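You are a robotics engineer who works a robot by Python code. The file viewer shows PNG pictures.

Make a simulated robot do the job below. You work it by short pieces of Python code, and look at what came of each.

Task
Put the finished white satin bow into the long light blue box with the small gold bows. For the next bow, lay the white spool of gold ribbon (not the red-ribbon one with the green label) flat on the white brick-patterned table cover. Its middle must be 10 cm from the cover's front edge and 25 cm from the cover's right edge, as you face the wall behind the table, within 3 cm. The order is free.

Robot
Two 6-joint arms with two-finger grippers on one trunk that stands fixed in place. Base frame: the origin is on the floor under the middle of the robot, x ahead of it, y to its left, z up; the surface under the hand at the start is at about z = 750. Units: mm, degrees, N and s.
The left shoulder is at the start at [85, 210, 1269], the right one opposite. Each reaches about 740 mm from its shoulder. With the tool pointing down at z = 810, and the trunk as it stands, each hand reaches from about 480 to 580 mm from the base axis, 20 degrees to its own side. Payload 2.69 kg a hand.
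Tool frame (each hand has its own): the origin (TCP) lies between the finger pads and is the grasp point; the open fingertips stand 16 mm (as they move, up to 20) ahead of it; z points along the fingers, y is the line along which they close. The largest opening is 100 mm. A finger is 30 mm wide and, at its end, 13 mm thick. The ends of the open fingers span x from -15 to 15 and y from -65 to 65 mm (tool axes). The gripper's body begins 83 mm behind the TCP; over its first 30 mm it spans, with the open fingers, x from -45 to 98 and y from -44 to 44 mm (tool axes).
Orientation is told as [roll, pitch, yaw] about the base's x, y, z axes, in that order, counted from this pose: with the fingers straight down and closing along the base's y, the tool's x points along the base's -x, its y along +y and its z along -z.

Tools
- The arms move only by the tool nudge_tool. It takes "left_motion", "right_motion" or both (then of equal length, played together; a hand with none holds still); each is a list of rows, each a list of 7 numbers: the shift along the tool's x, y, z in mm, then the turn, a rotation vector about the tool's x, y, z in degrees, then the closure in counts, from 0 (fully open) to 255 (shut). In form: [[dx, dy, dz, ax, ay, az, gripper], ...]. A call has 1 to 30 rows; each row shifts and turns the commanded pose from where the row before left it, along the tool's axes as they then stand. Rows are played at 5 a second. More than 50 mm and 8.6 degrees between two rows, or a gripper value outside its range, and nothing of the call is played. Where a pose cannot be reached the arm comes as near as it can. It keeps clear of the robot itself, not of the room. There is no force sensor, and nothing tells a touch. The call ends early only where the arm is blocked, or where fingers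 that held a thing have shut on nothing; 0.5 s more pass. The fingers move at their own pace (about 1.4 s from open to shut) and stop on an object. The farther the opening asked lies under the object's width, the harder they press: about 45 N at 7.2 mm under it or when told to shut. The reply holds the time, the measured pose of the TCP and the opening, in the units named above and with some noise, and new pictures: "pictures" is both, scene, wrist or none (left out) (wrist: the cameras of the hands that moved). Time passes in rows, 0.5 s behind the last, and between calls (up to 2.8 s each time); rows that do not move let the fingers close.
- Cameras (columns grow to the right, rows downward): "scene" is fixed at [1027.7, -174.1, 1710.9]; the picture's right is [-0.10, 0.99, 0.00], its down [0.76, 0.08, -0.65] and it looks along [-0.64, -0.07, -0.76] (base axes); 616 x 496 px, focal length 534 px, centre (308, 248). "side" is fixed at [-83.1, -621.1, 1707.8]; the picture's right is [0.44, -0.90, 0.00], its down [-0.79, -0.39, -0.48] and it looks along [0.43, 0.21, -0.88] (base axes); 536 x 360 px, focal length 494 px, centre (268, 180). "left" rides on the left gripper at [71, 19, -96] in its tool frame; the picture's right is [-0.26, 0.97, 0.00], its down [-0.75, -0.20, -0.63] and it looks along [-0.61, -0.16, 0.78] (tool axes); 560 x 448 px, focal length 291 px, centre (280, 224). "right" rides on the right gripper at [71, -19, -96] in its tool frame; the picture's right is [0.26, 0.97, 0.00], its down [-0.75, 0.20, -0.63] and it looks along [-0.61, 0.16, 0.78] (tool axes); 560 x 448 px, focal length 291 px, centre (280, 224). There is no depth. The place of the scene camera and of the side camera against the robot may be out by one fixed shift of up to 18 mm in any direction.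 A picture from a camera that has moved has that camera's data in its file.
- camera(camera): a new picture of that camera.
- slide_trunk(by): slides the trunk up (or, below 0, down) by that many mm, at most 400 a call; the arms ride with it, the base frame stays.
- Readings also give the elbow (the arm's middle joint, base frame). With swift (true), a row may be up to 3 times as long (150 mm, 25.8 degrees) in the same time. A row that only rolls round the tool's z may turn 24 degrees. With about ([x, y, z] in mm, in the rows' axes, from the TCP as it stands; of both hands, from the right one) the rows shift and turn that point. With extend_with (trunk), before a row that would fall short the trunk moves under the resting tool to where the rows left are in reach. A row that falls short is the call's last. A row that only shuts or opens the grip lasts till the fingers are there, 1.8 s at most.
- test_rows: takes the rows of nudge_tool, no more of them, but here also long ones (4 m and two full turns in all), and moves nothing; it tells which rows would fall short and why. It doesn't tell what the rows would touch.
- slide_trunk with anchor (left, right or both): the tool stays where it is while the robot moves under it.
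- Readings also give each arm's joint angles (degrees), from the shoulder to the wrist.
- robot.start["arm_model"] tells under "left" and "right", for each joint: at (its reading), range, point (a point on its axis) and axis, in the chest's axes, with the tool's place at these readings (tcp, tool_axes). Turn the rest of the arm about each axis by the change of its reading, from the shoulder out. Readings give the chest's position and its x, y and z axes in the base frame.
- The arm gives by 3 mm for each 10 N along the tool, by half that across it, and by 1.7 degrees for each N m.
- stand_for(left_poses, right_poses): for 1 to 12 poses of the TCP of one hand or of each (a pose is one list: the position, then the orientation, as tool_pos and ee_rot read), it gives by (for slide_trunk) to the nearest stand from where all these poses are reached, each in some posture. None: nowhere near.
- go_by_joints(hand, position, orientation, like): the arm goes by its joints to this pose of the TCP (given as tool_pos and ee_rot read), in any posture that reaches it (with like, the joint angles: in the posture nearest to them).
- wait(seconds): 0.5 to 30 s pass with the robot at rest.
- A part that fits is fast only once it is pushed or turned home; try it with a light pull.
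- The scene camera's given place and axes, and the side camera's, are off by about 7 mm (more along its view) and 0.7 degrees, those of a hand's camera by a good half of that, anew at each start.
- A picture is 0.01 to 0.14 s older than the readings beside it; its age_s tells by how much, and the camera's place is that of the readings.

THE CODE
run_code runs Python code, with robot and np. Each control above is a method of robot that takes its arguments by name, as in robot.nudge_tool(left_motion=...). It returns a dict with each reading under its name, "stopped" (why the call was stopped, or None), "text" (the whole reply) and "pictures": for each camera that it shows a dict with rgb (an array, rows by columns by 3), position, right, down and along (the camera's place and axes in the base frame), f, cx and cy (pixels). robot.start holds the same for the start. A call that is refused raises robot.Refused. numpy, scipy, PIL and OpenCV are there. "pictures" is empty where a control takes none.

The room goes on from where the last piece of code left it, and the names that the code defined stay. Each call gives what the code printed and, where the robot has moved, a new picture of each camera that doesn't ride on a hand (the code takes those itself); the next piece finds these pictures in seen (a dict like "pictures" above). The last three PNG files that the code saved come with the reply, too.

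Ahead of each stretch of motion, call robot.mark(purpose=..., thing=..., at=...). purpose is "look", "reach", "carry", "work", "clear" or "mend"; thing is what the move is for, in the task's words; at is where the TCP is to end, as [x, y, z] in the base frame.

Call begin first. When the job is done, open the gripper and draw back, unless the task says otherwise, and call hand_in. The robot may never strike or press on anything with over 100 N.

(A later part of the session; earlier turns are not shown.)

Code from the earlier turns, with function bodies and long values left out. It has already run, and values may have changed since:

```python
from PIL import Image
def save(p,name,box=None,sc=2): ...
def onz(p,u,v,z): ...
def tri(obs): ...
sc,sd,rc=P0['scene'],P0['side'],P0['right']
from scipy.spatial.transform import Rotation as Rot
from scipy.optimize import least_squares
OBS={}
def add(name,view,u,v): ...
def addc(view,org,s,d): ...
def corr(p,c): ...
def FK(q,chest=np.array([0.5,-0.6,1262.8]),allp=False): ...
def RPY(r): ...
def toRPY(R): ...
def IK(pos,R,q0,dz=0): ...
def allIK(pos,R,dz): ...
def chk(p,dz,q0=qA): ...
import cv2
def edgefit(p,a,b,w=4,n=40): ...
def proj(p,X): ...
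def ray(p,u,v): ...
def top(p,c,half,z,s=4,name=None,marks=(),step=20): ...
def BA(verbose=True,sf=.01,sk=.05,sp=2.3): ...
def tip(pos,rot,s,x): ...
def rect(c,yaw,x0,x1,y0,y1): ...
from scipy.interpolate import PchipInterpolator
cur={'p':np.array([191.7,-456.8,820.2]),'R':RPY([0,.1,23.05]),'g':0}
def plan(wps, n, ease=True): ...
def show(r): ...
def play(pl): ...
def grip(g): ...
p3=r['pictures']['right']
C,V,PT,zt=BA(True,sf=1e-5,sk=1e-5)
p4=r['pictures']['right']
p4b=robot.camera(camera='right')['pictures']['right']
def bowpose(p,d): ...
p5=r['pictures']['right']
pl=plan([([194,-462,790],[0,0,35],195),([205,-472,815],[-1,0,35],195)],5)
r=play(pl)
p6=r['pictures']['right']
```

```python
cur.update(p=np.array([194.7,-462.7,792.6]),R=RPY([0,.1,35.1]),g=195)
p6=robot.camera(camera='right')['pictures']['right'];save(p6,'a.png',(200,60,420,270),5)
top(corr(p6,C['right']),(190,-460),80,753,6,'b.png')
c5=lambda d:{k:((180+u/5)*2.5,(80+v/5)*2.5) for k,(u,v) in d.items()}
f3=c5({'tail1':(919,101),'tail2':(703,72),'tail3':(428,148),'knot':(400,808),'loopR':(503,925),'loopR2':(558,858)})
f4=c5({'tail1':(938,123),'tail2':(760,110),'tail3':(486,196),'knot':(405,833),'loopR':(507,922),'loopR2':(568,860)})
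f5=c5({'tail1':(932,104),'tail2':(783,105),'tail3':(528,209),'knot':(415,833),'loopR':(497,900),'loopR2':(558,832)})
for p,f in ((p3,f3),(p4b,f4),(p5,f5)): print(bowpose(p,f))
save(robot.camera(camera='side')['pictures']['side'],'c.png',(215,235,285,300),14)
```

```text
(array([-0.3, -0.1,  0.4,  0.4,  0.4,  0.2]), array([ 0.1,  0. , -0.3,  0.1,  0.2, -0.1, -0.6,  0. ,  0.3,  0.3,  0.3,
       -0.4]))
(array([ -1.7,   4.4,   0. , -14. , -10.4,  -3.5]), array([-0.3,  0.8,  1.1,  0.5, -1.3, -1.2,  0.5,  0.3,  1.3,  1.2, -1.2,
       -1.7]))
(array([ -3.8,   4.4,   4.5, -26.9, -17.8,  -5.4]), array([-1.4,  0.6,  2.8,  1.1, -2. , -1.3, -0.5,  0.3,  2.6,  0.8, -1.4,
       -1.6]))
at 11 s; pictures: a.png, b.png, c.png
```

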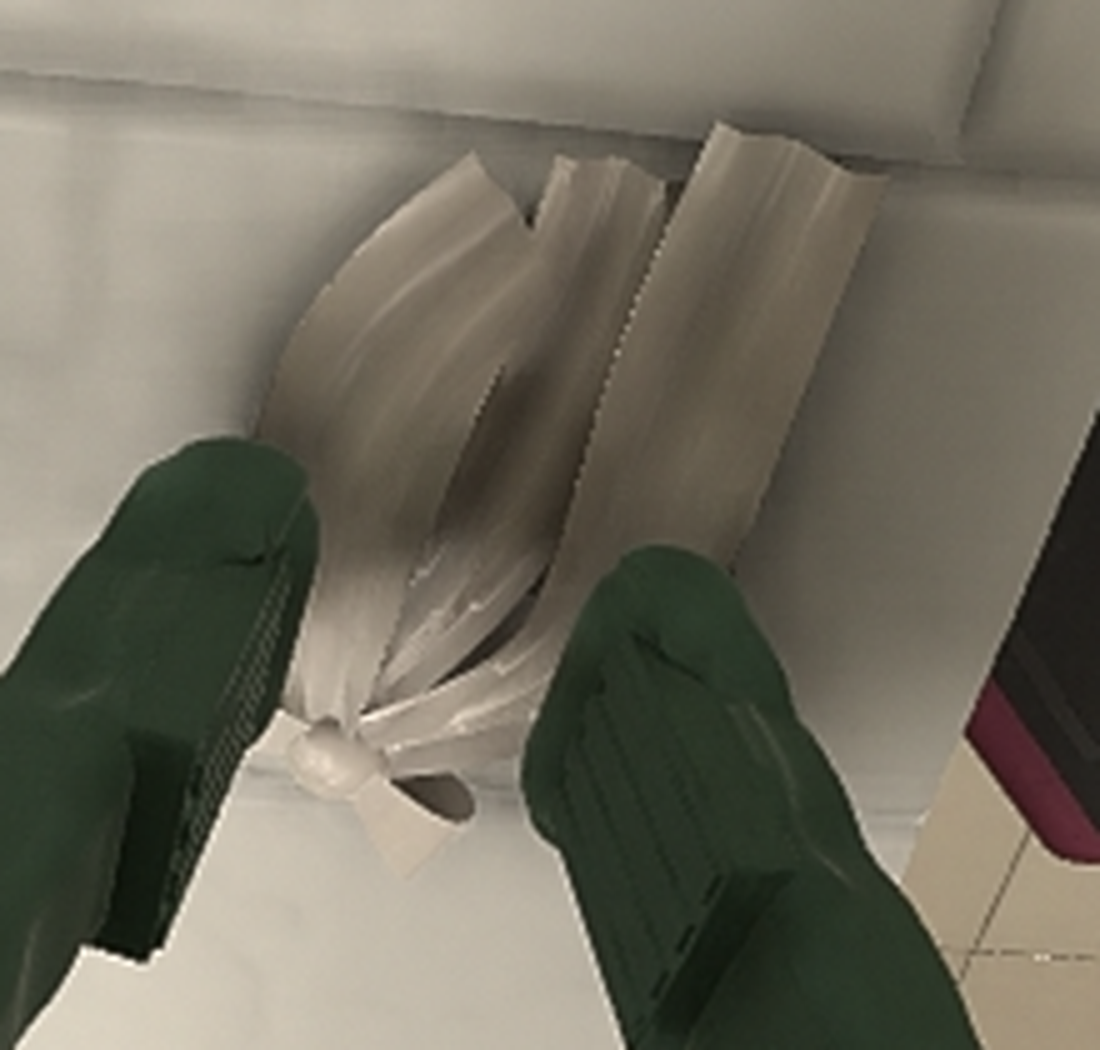

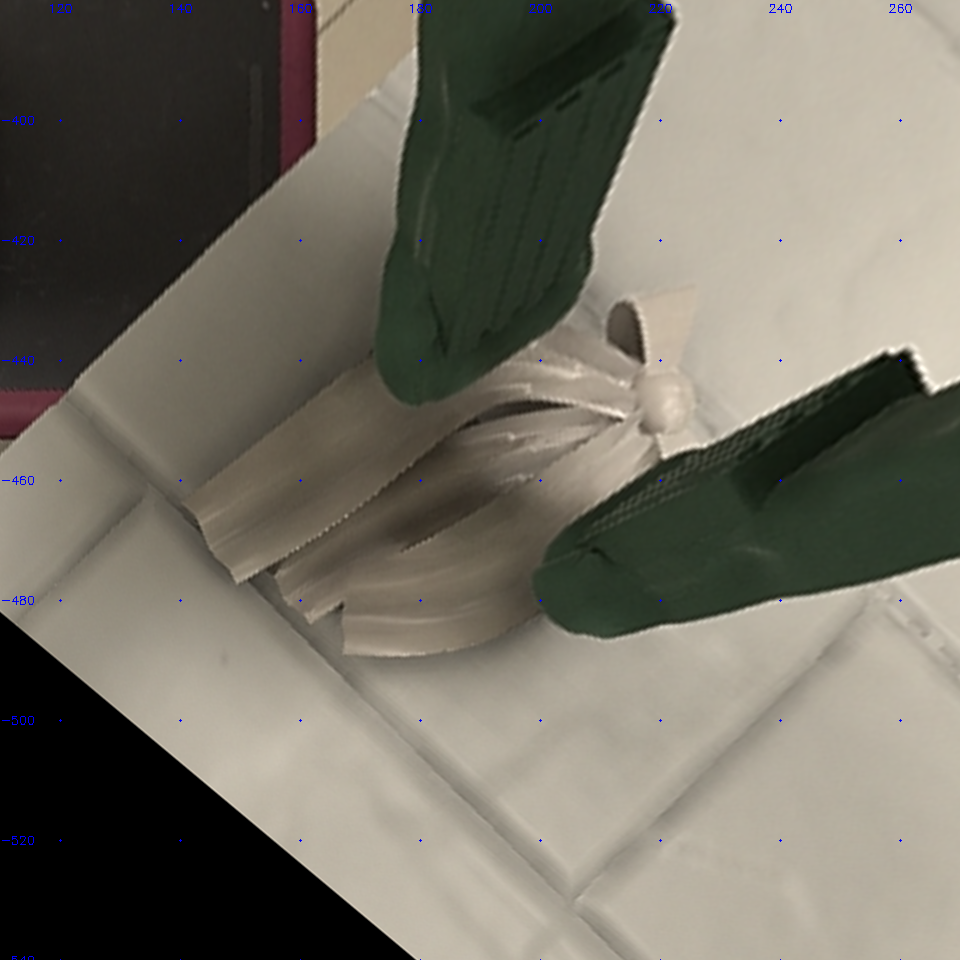

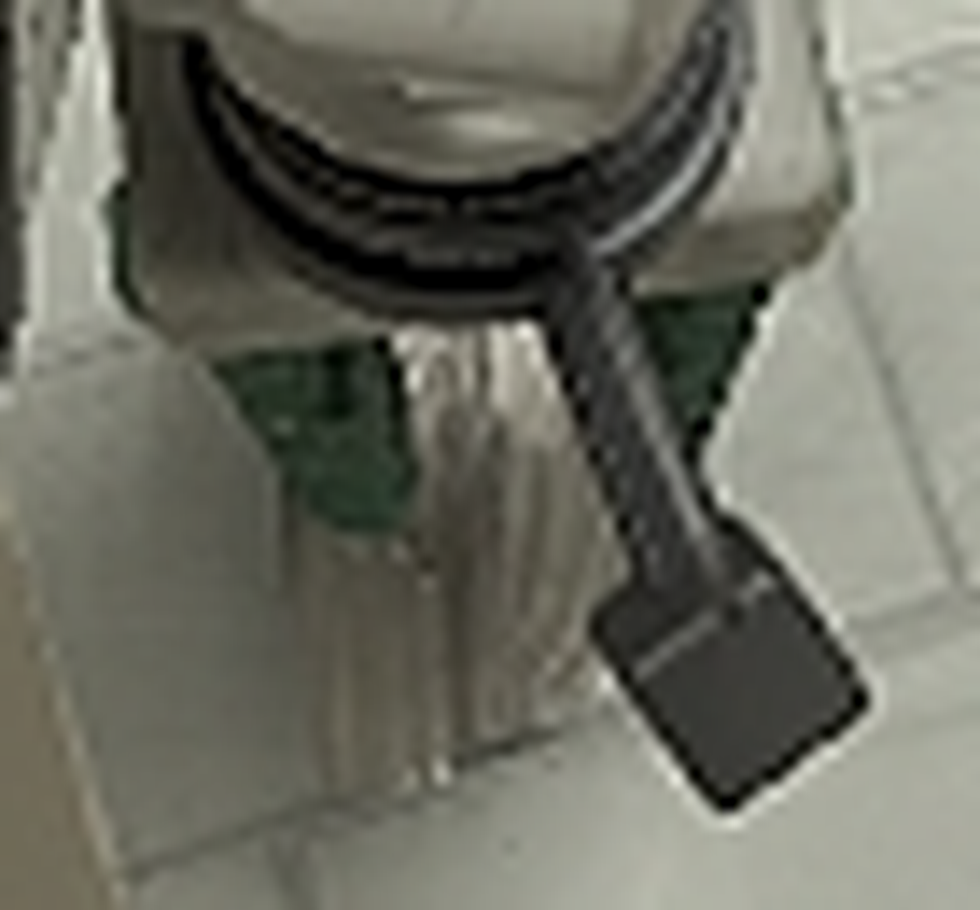

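```python
c56=lambda d:{k:((200+u/5)*2.5,(60+v/5)*2.5) for k,(u,v) in d.items()}
c26=lambda d:{k:((200+u/6)*2.5,(40+v/6)*2.5) for k,(u,v) in d.items()}
f2=c26({'tail1':(708,104),'tail2':(505,117),'tail3':(290,246),'mid1':(373,215),'knot':(402,902),'loopR':(527,1006),'loopL':(203,905)})
f3.update(c5({'mid1':(527,131),'loopL':(186,790)}));f4.update(c5({'mid1':(575,171)}));f5.update(c5({'mid1':(607,180)}))
f6=c56({'tail1':(888,177),'tail2':(718,120),'tail3':(474,151),'mid1':(556,154),'knot':(333,762),'loopR':(410,877)})
f1={'tail1':(767,98),'tail2':(706,102),'tail3':(641,144),'knot':(675,366),'loopR':(715,401),'loopL':(611,364),'mid1':(667,135)}
fsd={k:tuple(np.array(OBS[k]['sd'])*2.5) for k in ('tail1','tail2','knot','loopL','loopR')}
ks=['tail1','tail2','tail3','mid1','knot','loopR','loopL'];c0=np.array([193,-461,753.])
PT['mid1']=np.array([165,-486,750.])
fixed=[(V['p1'],f1),(V['p2'],f2),(V['p3'],f3),(V['sd'],fsd)];mov=[(corr(p,C['right']),f) for p,f in ((p4b,f4),(p5,f5),(p6,f6))]
def tf(x,X): return Rot.from_rotvec(x[3:],degrees=True).apply(X-c0)+c0+x[:3]
def f(x):
    X=dict(zip(ks,x[18:].reshape(-1,3)));o=[]
    for p,d in fixed: o+=[proj(p,X[k])-np.array(d[k])/2.5 for k in ks if k in d]
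    for i,(p,d) in enumerate(mov): o+=[proj(p,tf(x[6*i:6*i+6],X[k]))-np.array(d[k])/2.5 for k in ks if k in d]
    return np.concatenate(o)
s=least_squares(f,np.r_[0,4,0,-14,-10,-3,0,4,4,-27,-18,-5,0,0,0,0,0,-5,np.ravel([PT[k] for k in ks])]);xb=s.x
print(xb[:18].reshape(3,6));print('rms',np.sqrt(np.mean(s.fun**2)),np.abs(s.fun).max())
XB=xb[18:].reshape(-1,3)
for k,X in zip(ks,XB): print(k,X,tf(xb[:6],X),tf(xb[6:12],X),tf(xb[12:18],X))
```

```text
[[ -1.7   3.6   1.1 -16.1 -10.1  -3.5]
 [ -3.7   3.4   5.7 -27.4 -16.4  -5. ]
 [ -5.9   1.1  -0.4  -0.2  -0.3  -8.1]]
rms 0.3222030707758795 0.7484212423566987
tail1 [ 146.9 -470.6  751.2] [ 145.4 -465.5  746.7] [ 144.2 -466.1  748. ] [ 140.1 -462.9  750.5]
tail2 [ 158.1 -483.2  752.2] [ 155.2 -477.7  753. ] [ 152.8 -477.   757.7] [ 149.4 -477.   751.6]
tail3 [ 177.6 -491.8  750.7] [ 173.9 -487.   757.5] [ 170.6 -485.6  765.9] [ 167.5 -488.2  750.3]
mid1 [ 171.4 -487.3  749.3] [ 168.5 -483.   753.8] [ 165.7 -482.2  760.9] [ 162.  -483.   748.8]
knot [ 223.7 -444.6  754.7] [ 222.6 -442.3  756.9] [ 220.7 -442.8  761.9] [ 219.8 -448.   754.5]
loopR [ 224.5 -426.8  757.6] [ 224.4 -424.4  755. ] [ 223.4 -425.6  756.7] [ 223.1 -430.4  757.3]
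loopL [ 234.9 -462.8  759.3] [ 231.3 -458.9  768.2] [ 227.6 -456.9  777.1] [ 228.3 -467.6  759.2]
at 11 s; pictures: none, as the robot has not moved
```

```python
def inbow(p,x):
    R=Rot.from_rotvec(x[3:],degrees=True).as_matrix();q=dict(p)
    q['position']=R.T@(p['position']-c0-x[:3])+c0
    for k in ('right','down','along'): q[k]=R.T@p[k]
    return q
b4=inbow(mov[0][0],xb[:6]);b5=inbow(mov[1][0],xb[6:12]);b3=V['p3']
cv=lambda L:np.array([(180+u/5,80+v/5) for u,v in L])
def dense(c): 
    t=np.r_[0,np.cumsum(np.linalg.norm(np.diff(c,axis=0),axis=1))];return PchipInterpolator(t,c)(np.linspace(0,t[-1],400))
Rt=RPY([0,0,35])
def match(name,c3,q,cq):
    D=dense(cv(cq));print(name)
    for uv in cv(c3):
        zs=np.arange(740,775,.2);e=[np.min(np.linalg.norm(D-proj(q,onz(b3,*uv,z)),axis=1)) for z in zs];k=np.argmin(e);X=onz(b3,*uv,zs[k]);print('  ',X,(Rt.T@(X-c0))[:2],round(e[k],1))
L3=[(370,205),(300,285),(255,380),(236,480),(245,580),(275,670)]
match('left p4',L3,b4,[(486,196),(420,280),(350,380),(305,470),(282,580),(287,680),(308,750)])
match('left p5',L3,b5,[(528,209),(470,290),(405,385),(362,470),(345,520),(325,660),(318,720),(332,775)])
R3=[(895,210),(868,330),(840,460),(810,560),(765,655),(700,725),(630,773)]
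match('right p4',R3,b4,[(938,123),(905,235),(868,350),(832,468),(780,600),(720,690),(660,745),(570,790),(465,828)])
match('inner of right ribbon',[(670,180),(635,320),(618,440),(603,570),(565,665)],b5,[(783,105),(740,220),(695,340),(660,460),(632,570),(590,660),(500,735)])
match('inner of left ribbon',[(500,390),(468,510),(445,610),(432,700)],b5,[(598,290),(570,390),(540,490),(515,600),(485,680),(450,780)])
match('loopL near edge',[(268,715),(280,748),(320,768)],b4,[(303,765),(308,790),(330,812),(370,816)])
match('loopR near edge',[(490,842),(530,866),(555,860)],b5,[(460,822),(500,834),(535,842),(558,832)])
ims=[top(q,(192,-460),55,756,5,step=10) for q in (b3,b4,b5)]
Image.fromarray(np.hstack(ims)).save('a.png')
save(sc,'b.png',(205,215,250,258),22)
```

```text
left p4
   [ 183.4 -491.9  753.2] [ 25.5 -19.8] 0.1
   [ 191.2 -491.3  755.8] [ 18.9 -23.8] 0.0
   [ 199.6 -488.   756. ] [ 10.1 -25.9] 0.1
   [ 207.4 -482.7  756.4] [  0.6 -26. ] 0.1
   [ 214.  -475.3  756.8] [ -9.  -23.7] 0.1
   [ 220.4 -465.6  755. ] [-19.8 -19.5] 0.1
left p5
   [ 183.7 -491.6  752.2] [ 25.2 -19.8] 0.2
   [ 191.9 -490.9  754. ] [ 18.1 -23.9] 0.0
   [ 200.1 -487.8  755. ] [  9.5 -26. ] 0.2
   [ 207.2 -482.8  756.8] [  0.9 -26. ] 0.1
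   [ 214.1 -475.2  756.6] [ -9.2 -23.7] 0.1
   [ 220.4 -465.6  755. ] [-19.8 -19.5] 0.1
right p4
   [ 152.5 -464.8  751.8] [35.4 20.1] 0.1
   [ 159.3 -457.6  752. ] [25.7 22.1] 0.2
   [ 167.4 -449.1  752.6] [14.1 24.5] 0.1
   [ 174.7 -442.6  753.6] [ 4.4 25.6] 0.2
   [ 183.5 -437.   754.8] [-6.  25.1] 0.1
   [ 192.4 -435.3  756.6] [-14.3  21.4] 0.0
   [ 201.7 -434.   755.8] [-22.6  17.1] 0.0
inner of right ribbon
   [ 164.5 -478.4  752.8] [33.3  2.1] 0.1
   [ 173.2 -471.2  753.4] [22.  3.] 0.2
   [ 180.7 -463.7  754. ] [11.6  4.8] 0.1
   [ 189.4 -454.6  755. ] [-0.7  7.4] 0.1
   [ 198.3 -448.8  755.8] [-11.4   6.9] 0.0
inner of left ribbon
   [ 186.1 -473.   752. ] [12.5 -5.9] 0.0
   [ 194.8 -467.   754.6] [ 1.9 -5.9] 0.1
   [ 202.9 -460.8  755.8] [-8.2 -5.5] 0.2
   [ 210.9 -453.6  755.6] [-18.9  -4.2] 0.1
loopL near edge
   [ 222.3 -464.   758.8] [-22.3 -19.2] 0.0
   [ 218.5 -464.7  767.2] [-18.7 -17.6] 0.0
   [ 228.3 -451.9  751.2] [-34.2 -12.8] 0.0
loopR near edge
   [ 218.3 -436.2  756.4] [-35.    5.8] 0.0
   [ 216.5 -431.9  757.8] [-35.9  10.4] 0.0
   [ 213.7 -431.2  758.2] [-34.   12.5] 0.5
at 11 s; pictures: a.png, b.png
```

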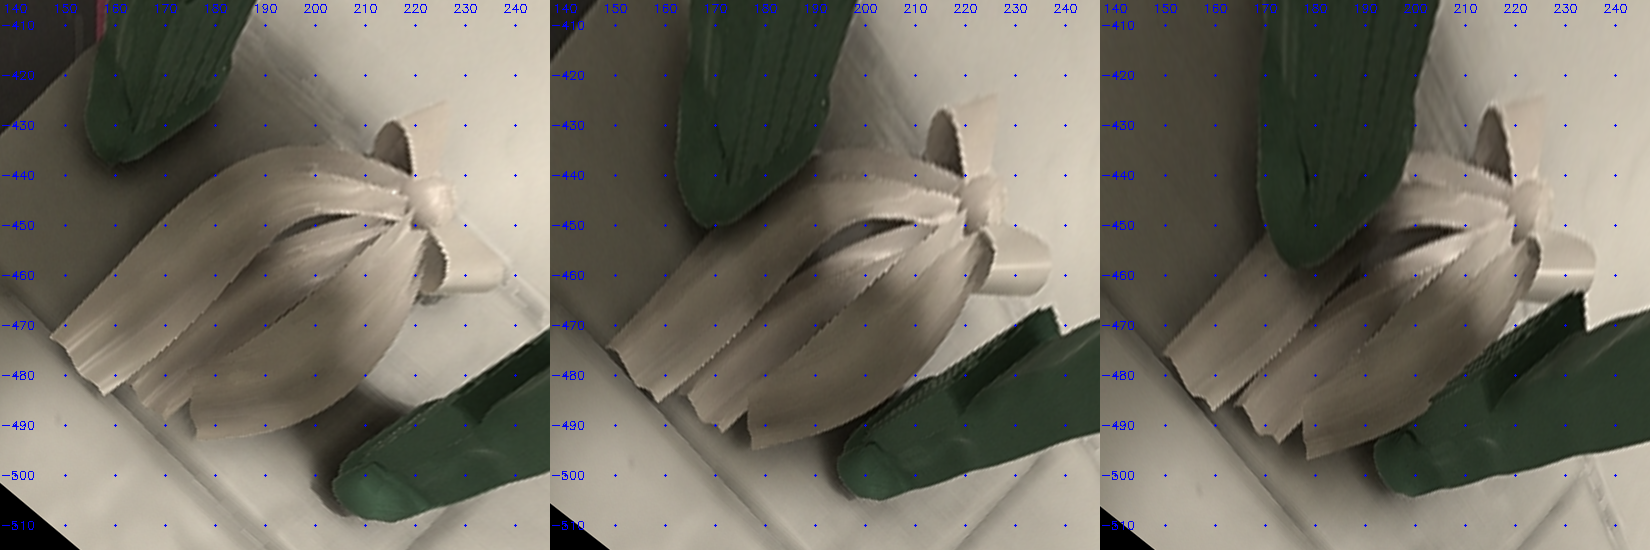

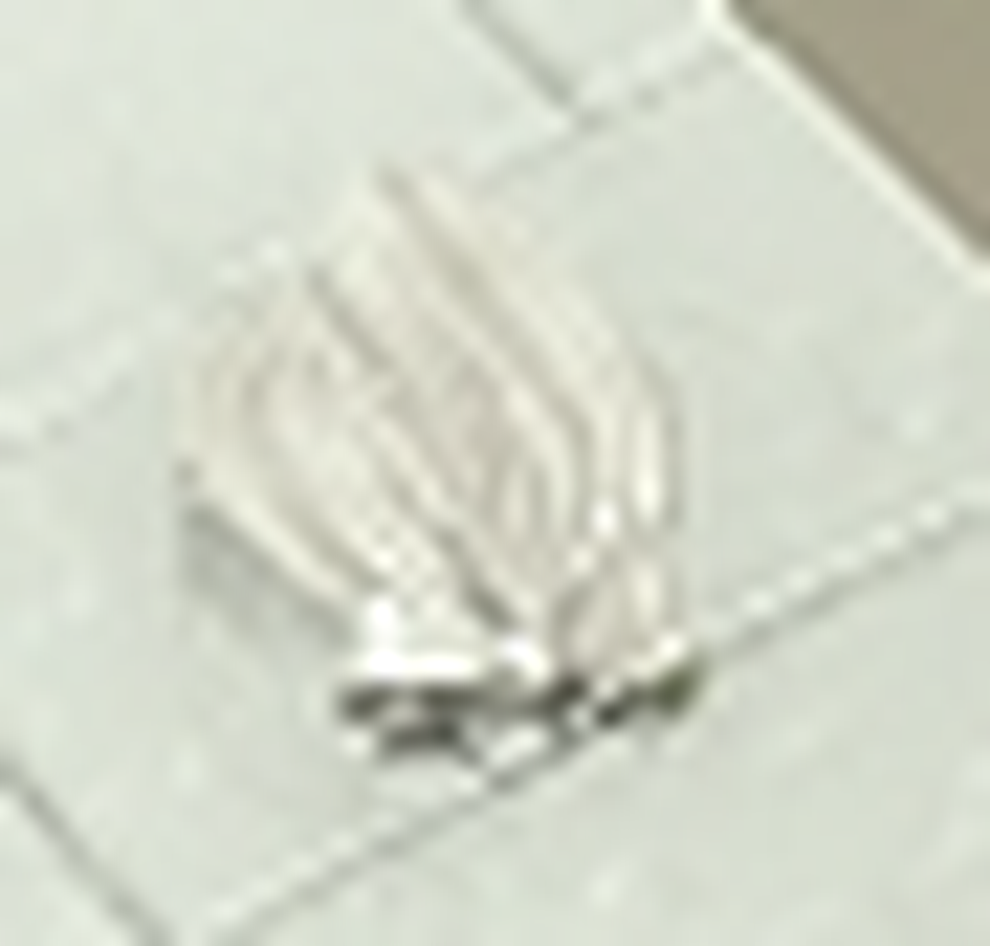

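```python
def prof(p,x0,s=10):
    q=corr(p,C['right']);Rc=np.array([p['right'],p['down'],p['along']]).T
    Rtc=RPY([0,0,0]).T@np.array([rc['right'],rc['down'],rc['along']]).T
    R=Rc@Rtc.T;pos=p['position']-R@np.array([70.4,-19.2,-95.3])
    ys=-55+(np.arange(110*s)+.5)/s;zs=-25+(np.arange(55*s)+.5)/s;Y,Z=np.meshgrid(ys,zs)
    u,v=proj(q,np.stack([np.full_like(Y,x0),Y,Z],-1)@R.T+pos)-.5
    im=cv2.remap(np.clip(p['rgb'].astype(float)*1.7,0,255).astype(np.uint8),u.astype(np.float32),v.astype(np.float32),cv2.INTER_CUBIC)
    for y in range(-50,55,5):
        cv2.putText(im,str(y),((y+55)*s-8,12),0,.4,(255,0,0))
        for z in range(-20,30,5): cv2.circle(im,((y+55)*s,(z+25)*s),1,(255,0,0),-1);cv2.putText(im,str(z),(0,(z+25)*s+4),0,.4,(255,0,0))
    return im
Image.fromarray(np.vstack([prof(p4b,12),prof(p6,12)])).save('a.png')
ss=robot.camera(camera='scene')['pictures']['scene'];save(ss,'b.png',(495,350,600,415),12)
lp=robot.camera(camera='left')['pictures']['left'];save(lp,'c.png',(80,120,500,330),3.5)
```

```text
at 11 s; pictures: a.png, b.png, c.png
```

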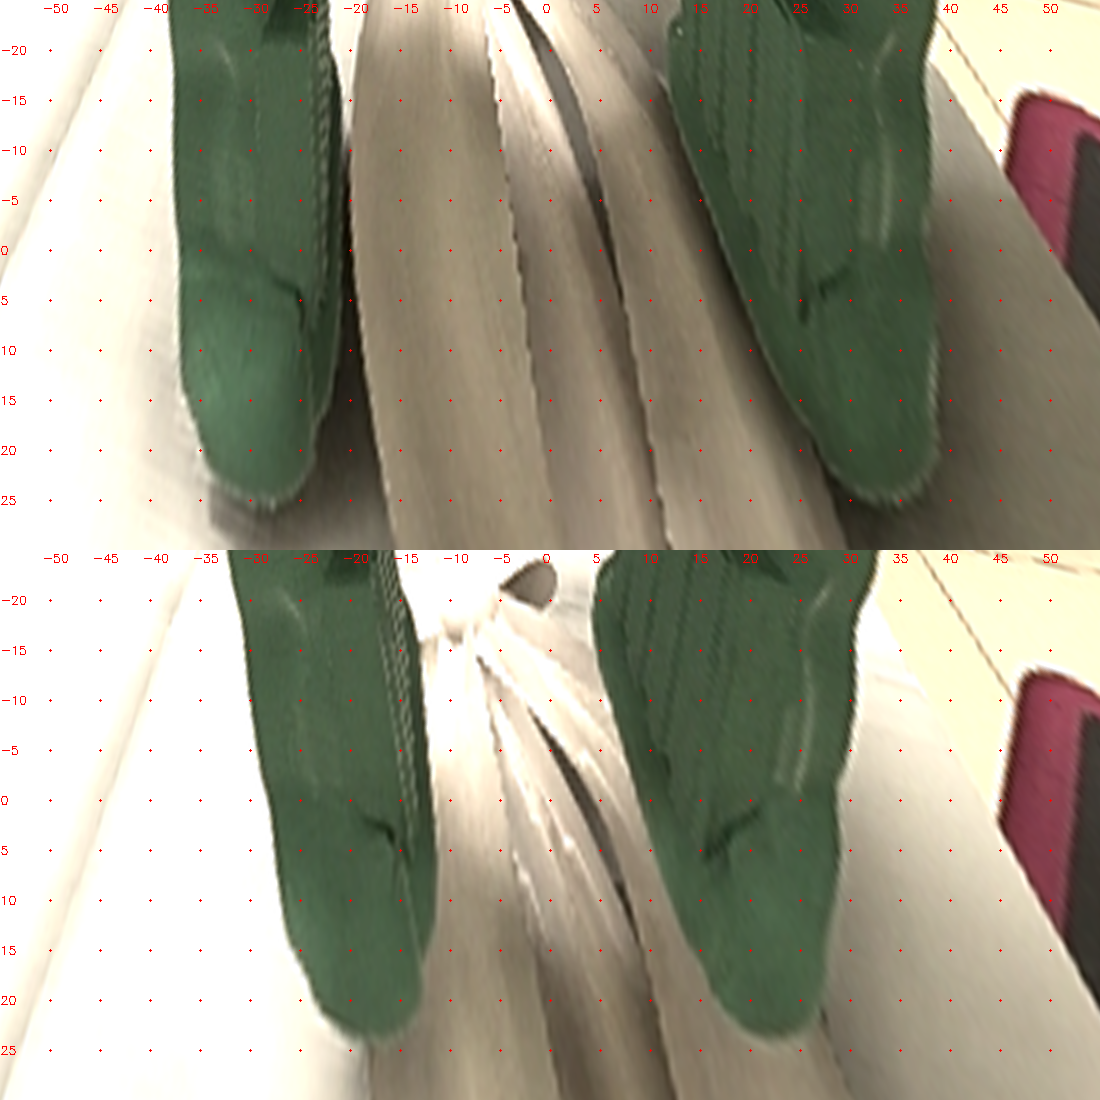

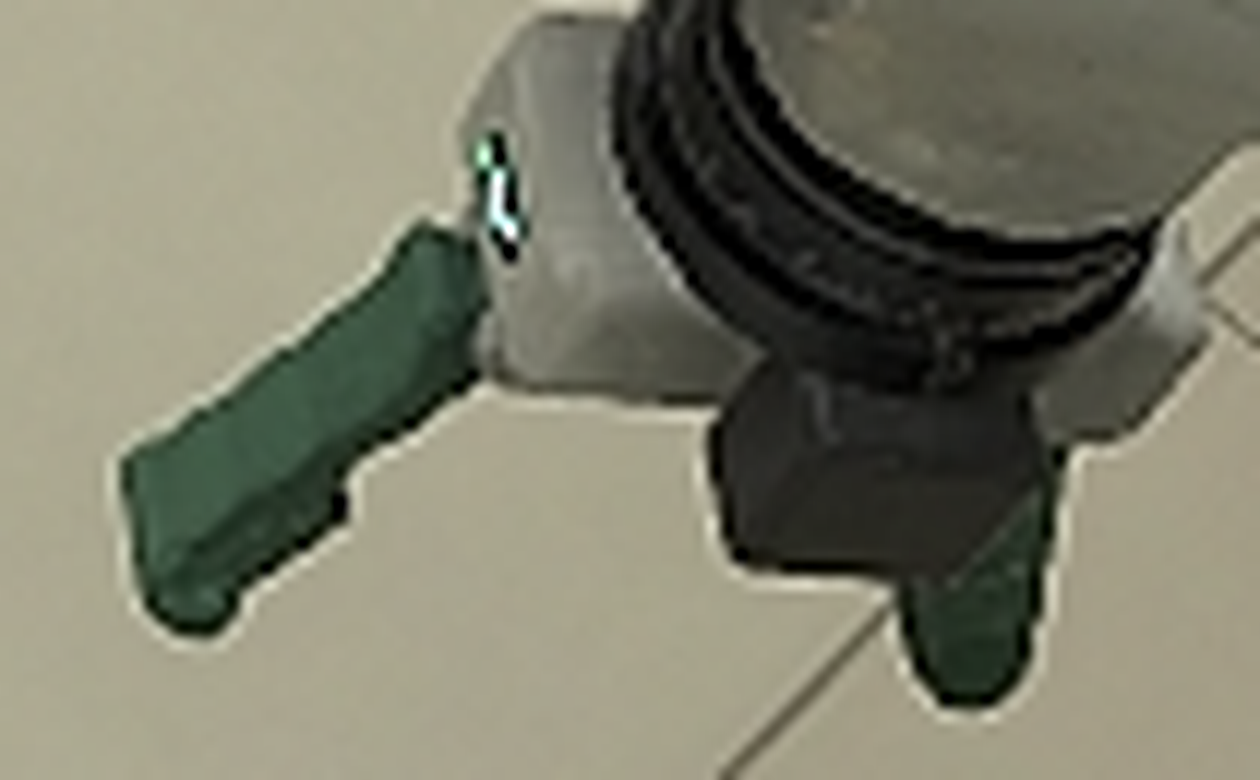

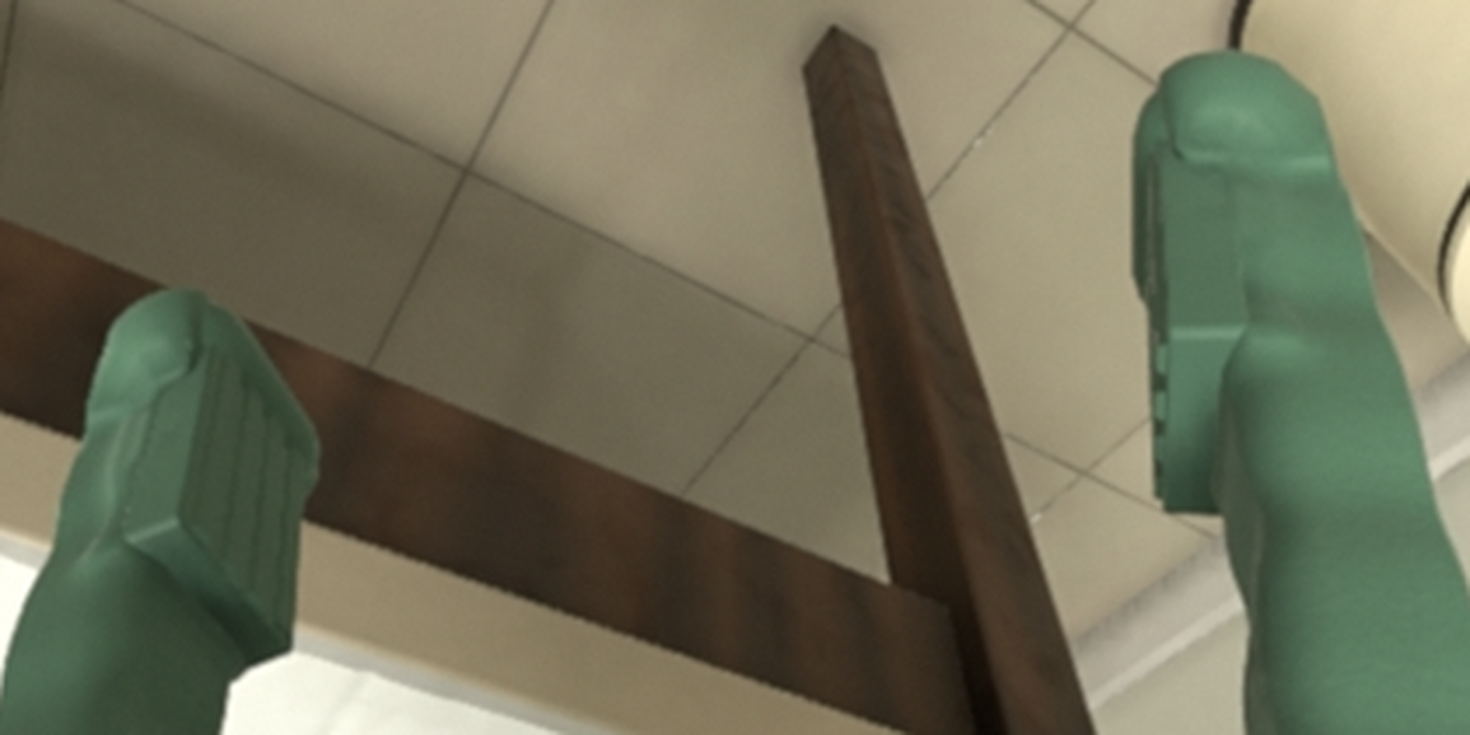

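```python
robot.mark(purpose='mend',thing='white satin bow',at=[226,-448,767])
pl=plan([([223,-450,790],[0,0,9],100),([226.5,-448.2,780],[0,0,7],100),([226.5,-448.2,766],[0,0,7],100)],9)
print(robot.test_rows(right_motion=pl[0])['text'])
r=play(pl);p7=r['pictures']['right'];save(p7,'a.png',sc=2.5);print(r['chest axes'])
save(robot.camera(camera='scene')['pictures']['scene'],'c.png',(195,205,265,265),14)
```

```text
every row is in reach
stopped None t 12.9 [227.3, -448.6, 770.3] [-0.2, 0.0, 7.0] w 60.8 [-24.8, 48.7, 0.0, 116.8, 45.0, -84.7, 5.6] chest [-2.4, 0.9, 1192.0] cmd [ 226.5 -448.2  766. ] [0. 0. 7.]
[[1.0, -0.0002, 0.0011], [0.0002, 1.0, -0.0014], [-0.0011, 0.0015, 1.0]]
at 13 s; pictures: scene, side, a.png, c.png
```

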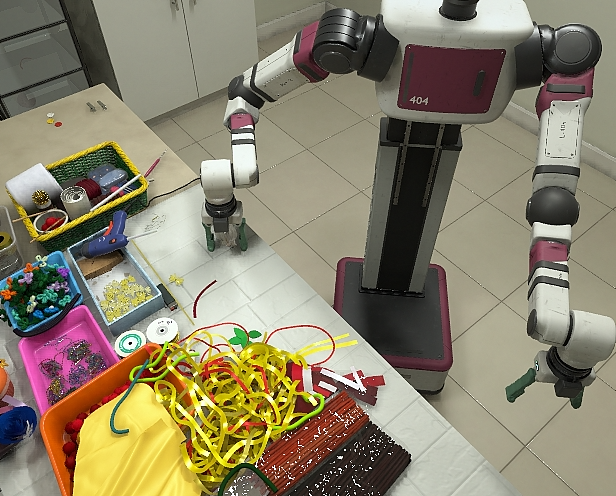

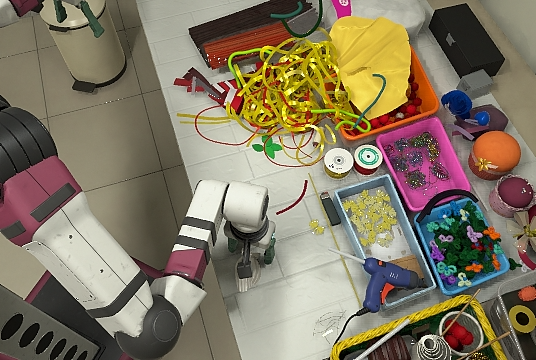

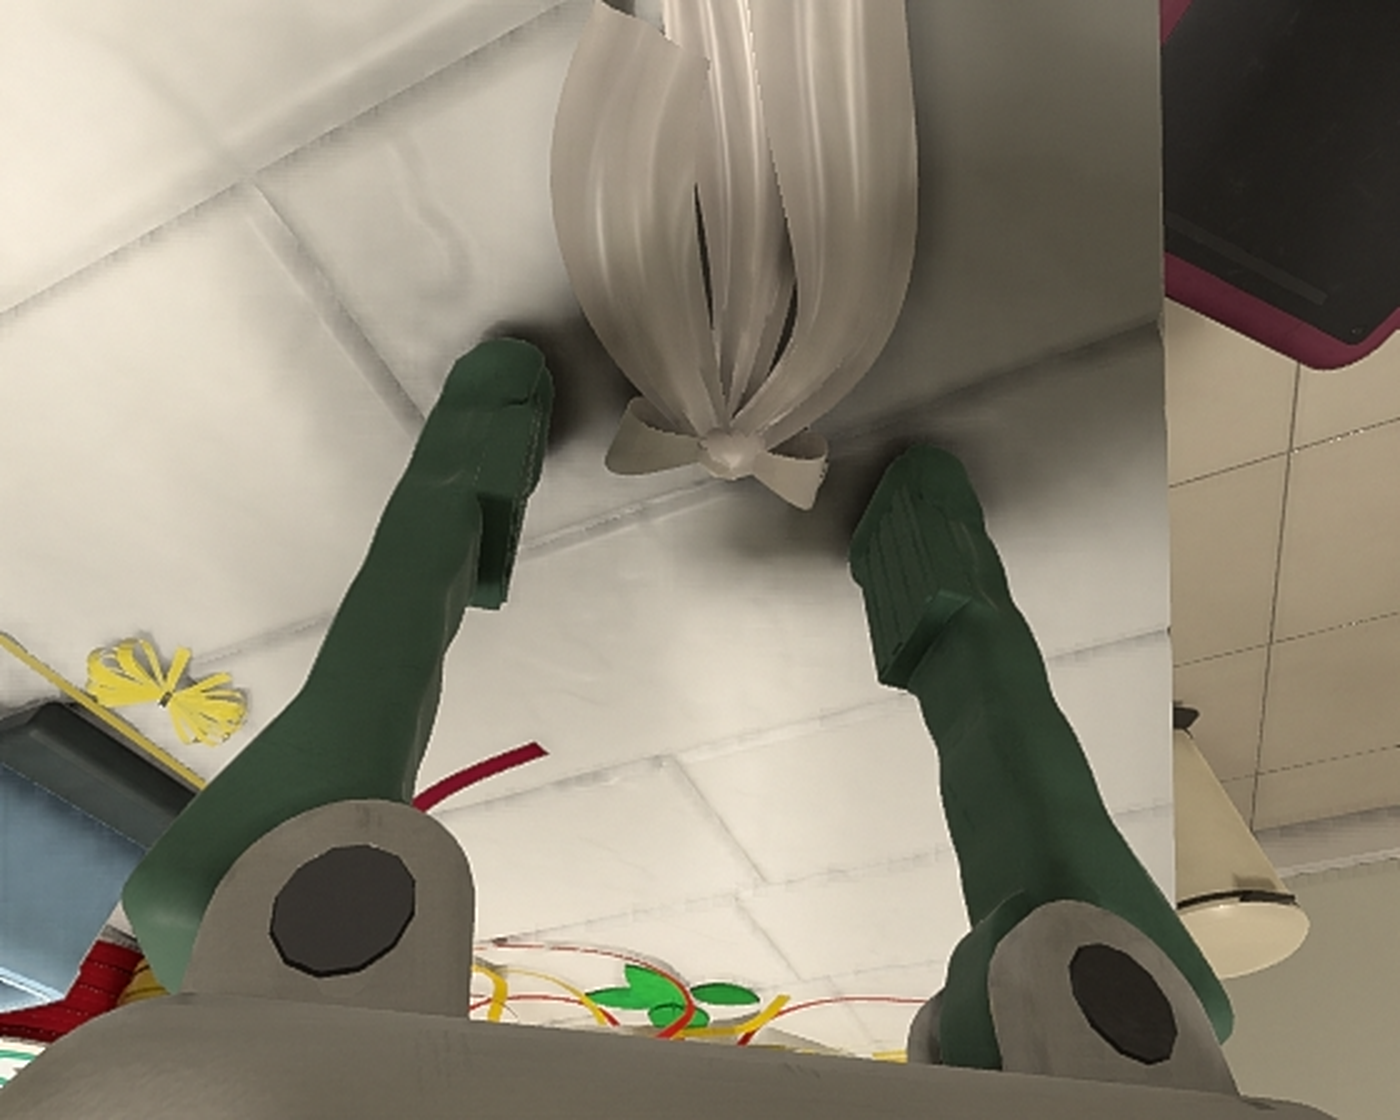

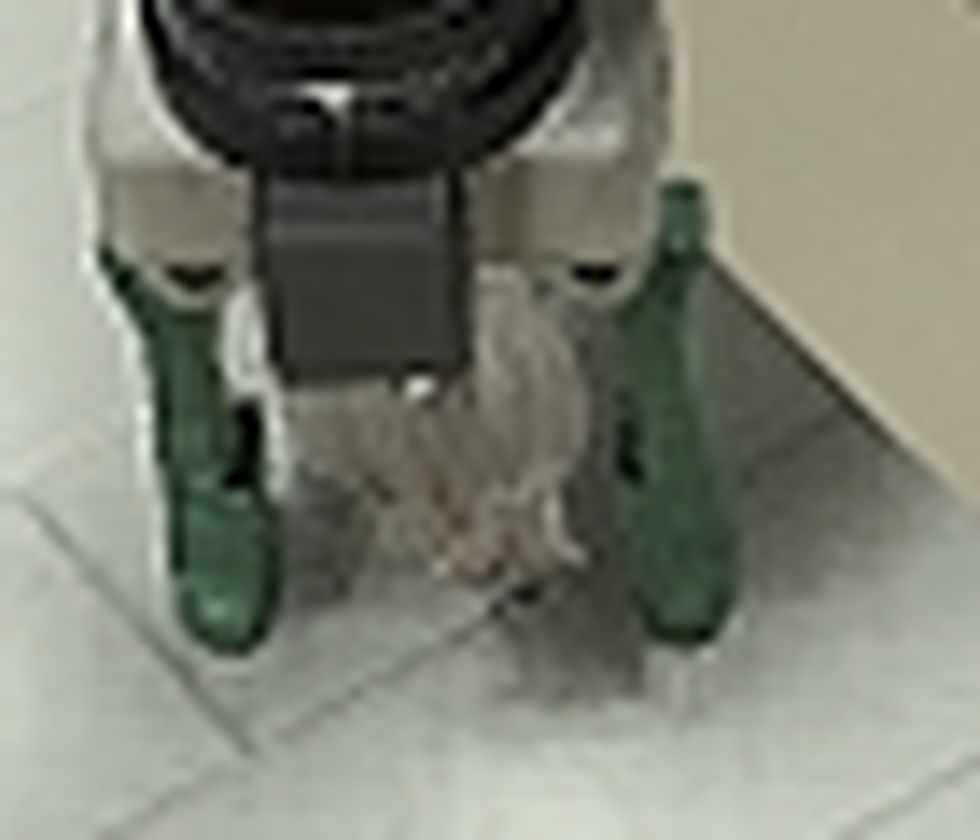

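```python
r=robot.nudge_tool(right_motion=[[0,0,-2.7,0,0,0,125],[0,0,0,0,0,0,176]],pictures='wrist');cur['p']=cur['p']+[0,0,2.7];cur['g']=176;show(r);print(r['chest axes'])
p8=r['pictures']['right'];save(p8,'a.png',(160,0,420,260),4.5);save(p7,'b.png',(160,0,420,260),4.5)
save(robot.camera(camera='scene')['pictures']['scene'],'c.png',(195,205,265,265),14)
```

```text
stopped None t 14.4 [227.0, -448.1, 770.0] [-0.1, 0.0, 7.0] w 33.0 [-25.1, 48.9, 0.0, 117.2, 45.2, -84.5, 5.9] chest [-0.8, 0.7, 1192.4] cmd [ 226.5 -448.2  768.7] [0. 0. 7.]
[[1.0, 0.0, 0.0003], [0.0, 1.0, -0.0004], [-0.0003, 0.0004, 1.0]]
at 14 s; pictures: scene, side, a.png, b.png, c.png
```

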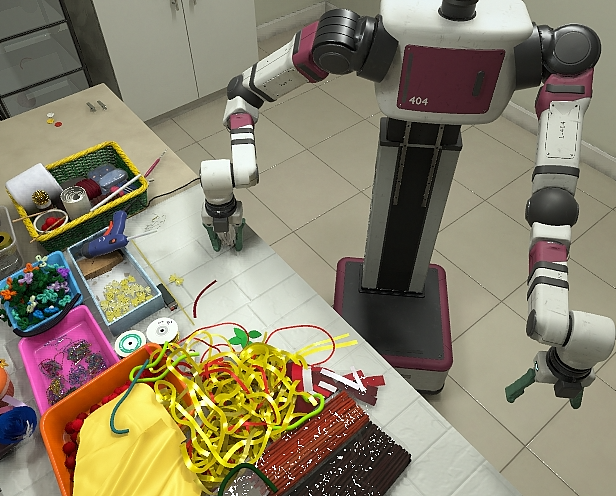

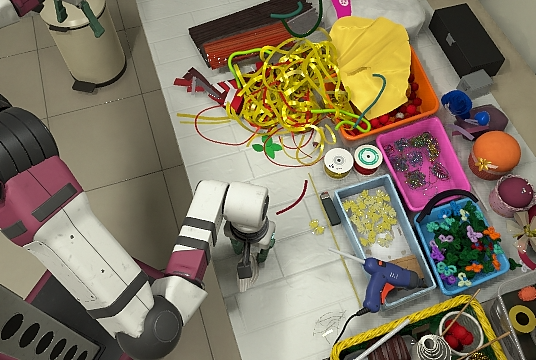

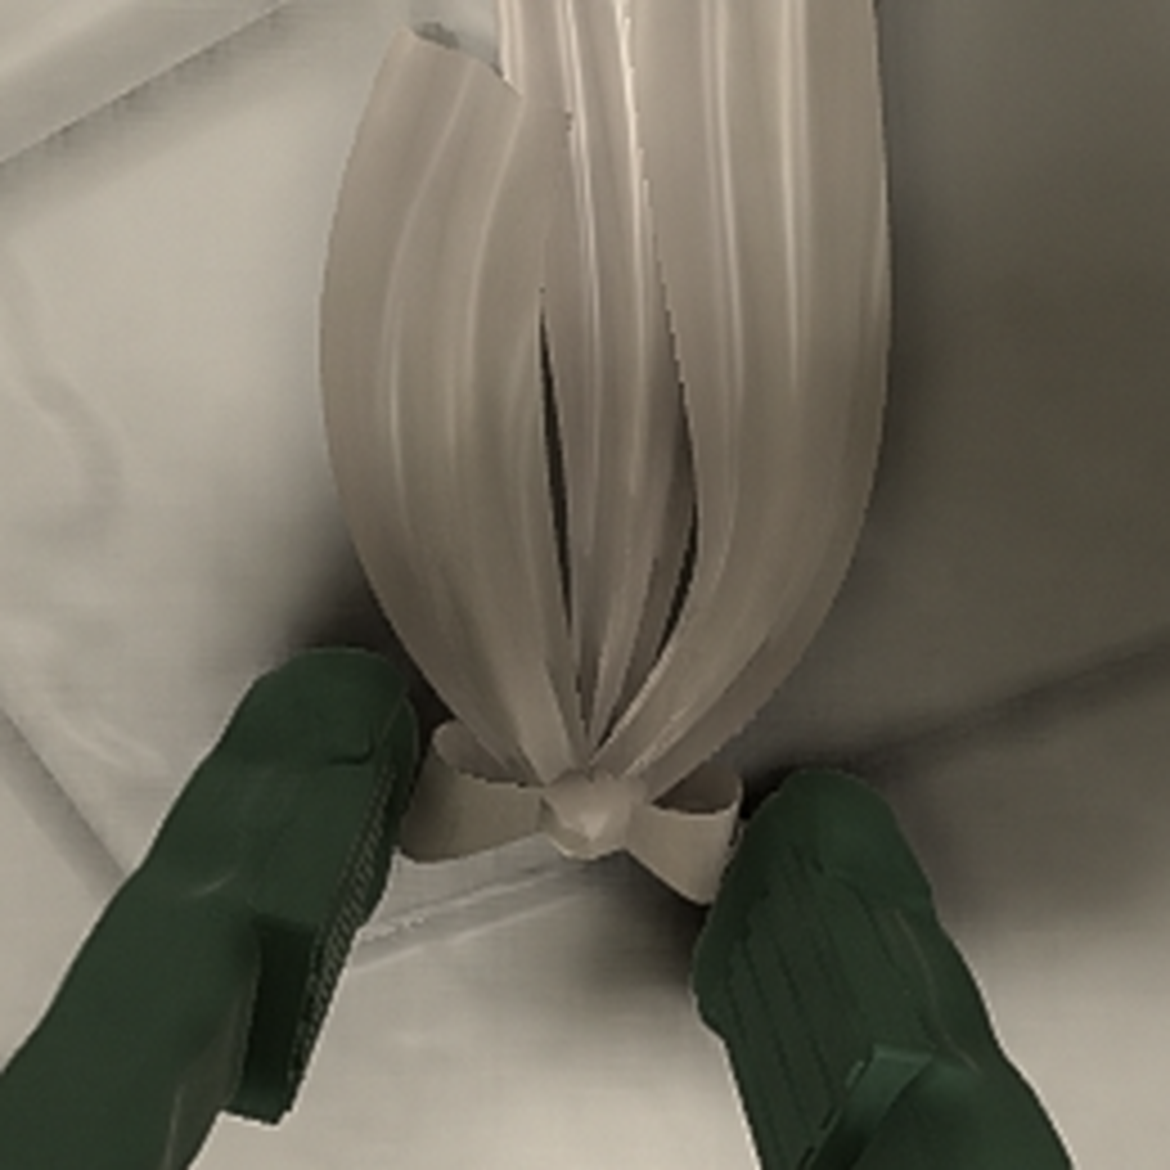

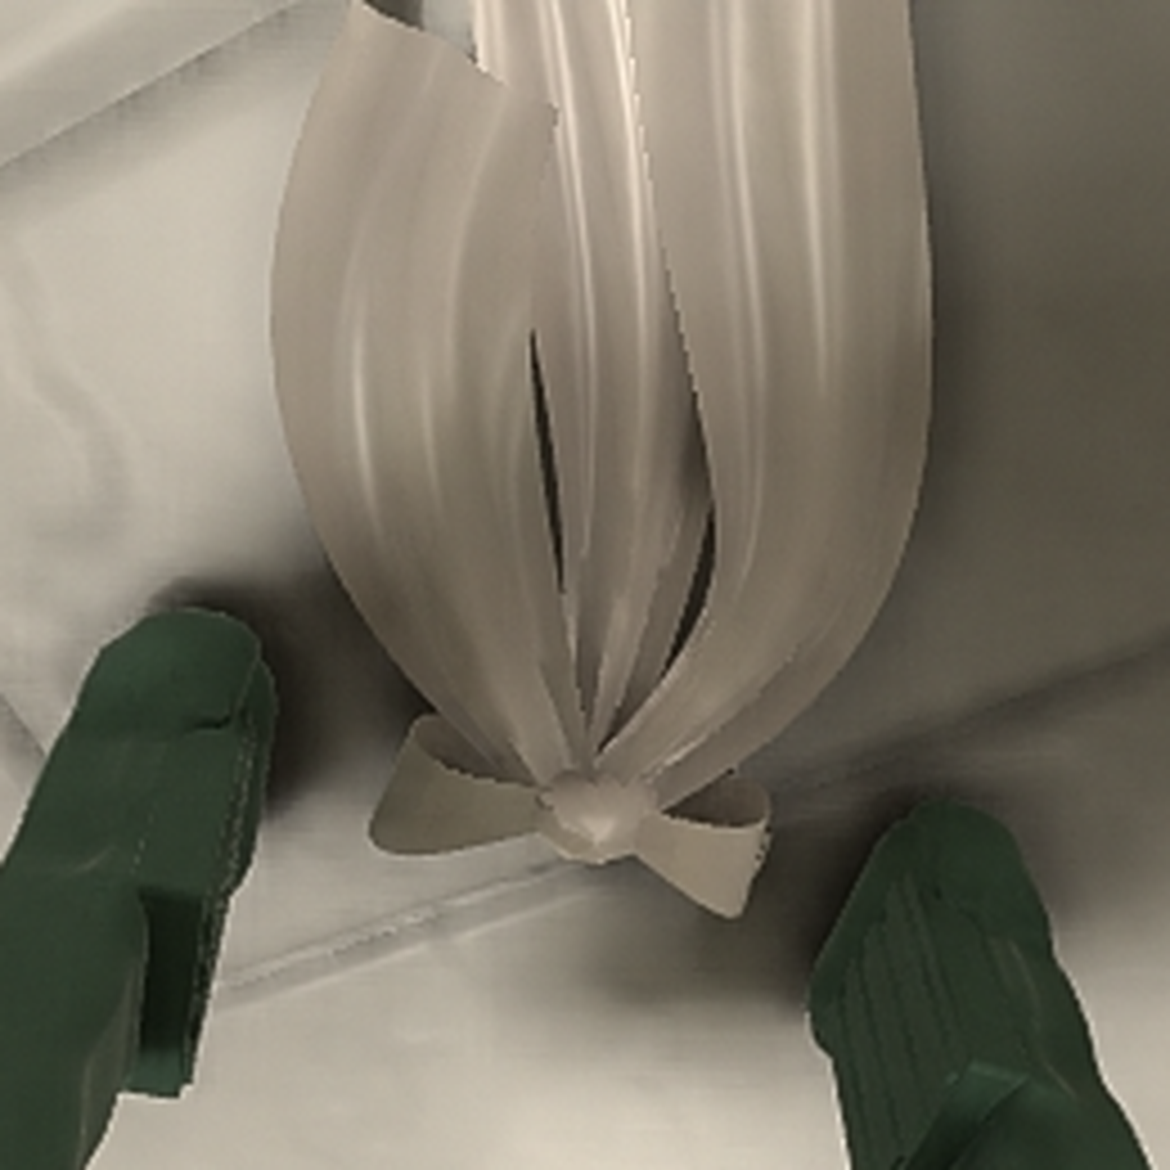

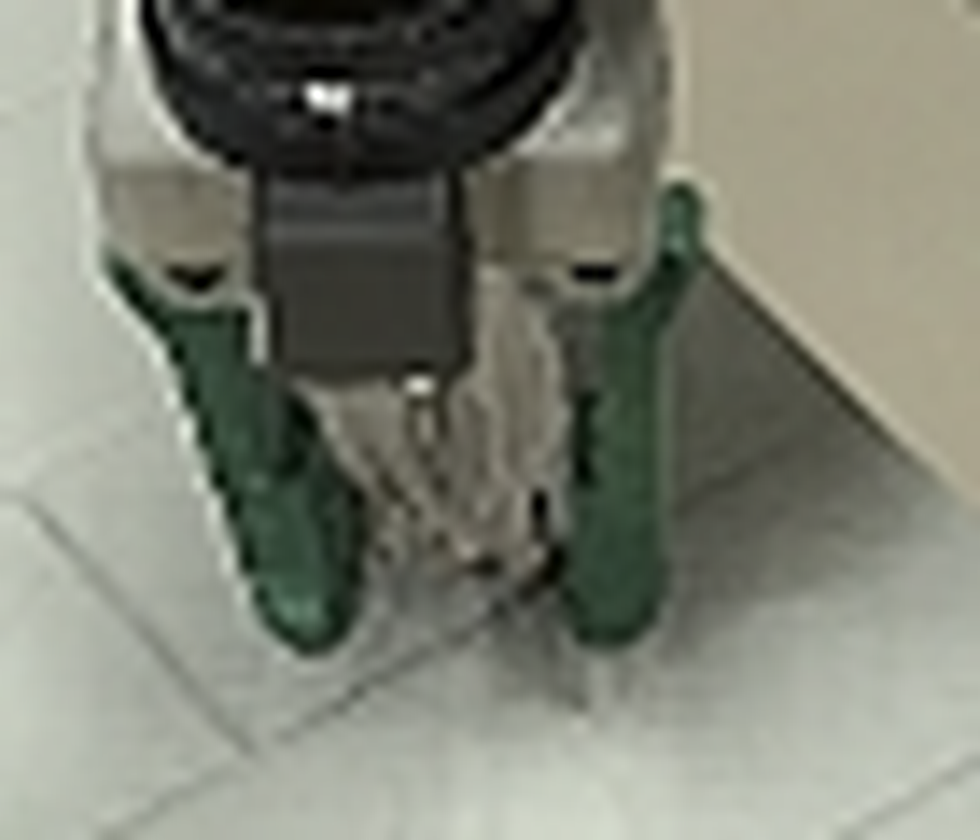

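```python
robot.mark(purpose='carry',thing='white satin bow',at=[420,-617,785])
pl=plan([([227,-449,788],[0,0,7],176),([245,-462,815],[-1,0,9],176)],6)
r=play(pl);p9=r['pictures']['right'];save(p9,'a.png',sc=2.5)
save(robot.camera(camera='scene')['pictures']['scene'],'c.png',(180,190,260,265),12)
```

```text
stopped None t 15.9 [246.2, -462.2, 815.1] [-0.6, 0.0, 8.7] w 31.5 [-24.9, 62.1, 0.0, 120.9, 55.3, -82.2, 11.3] chest [-0.8, -0.5, 1194.1] cmd [ 245. -462.  815.] [-1.  0.  9.]
at 16 s; pictures: scene, side, a.png, c.png
```

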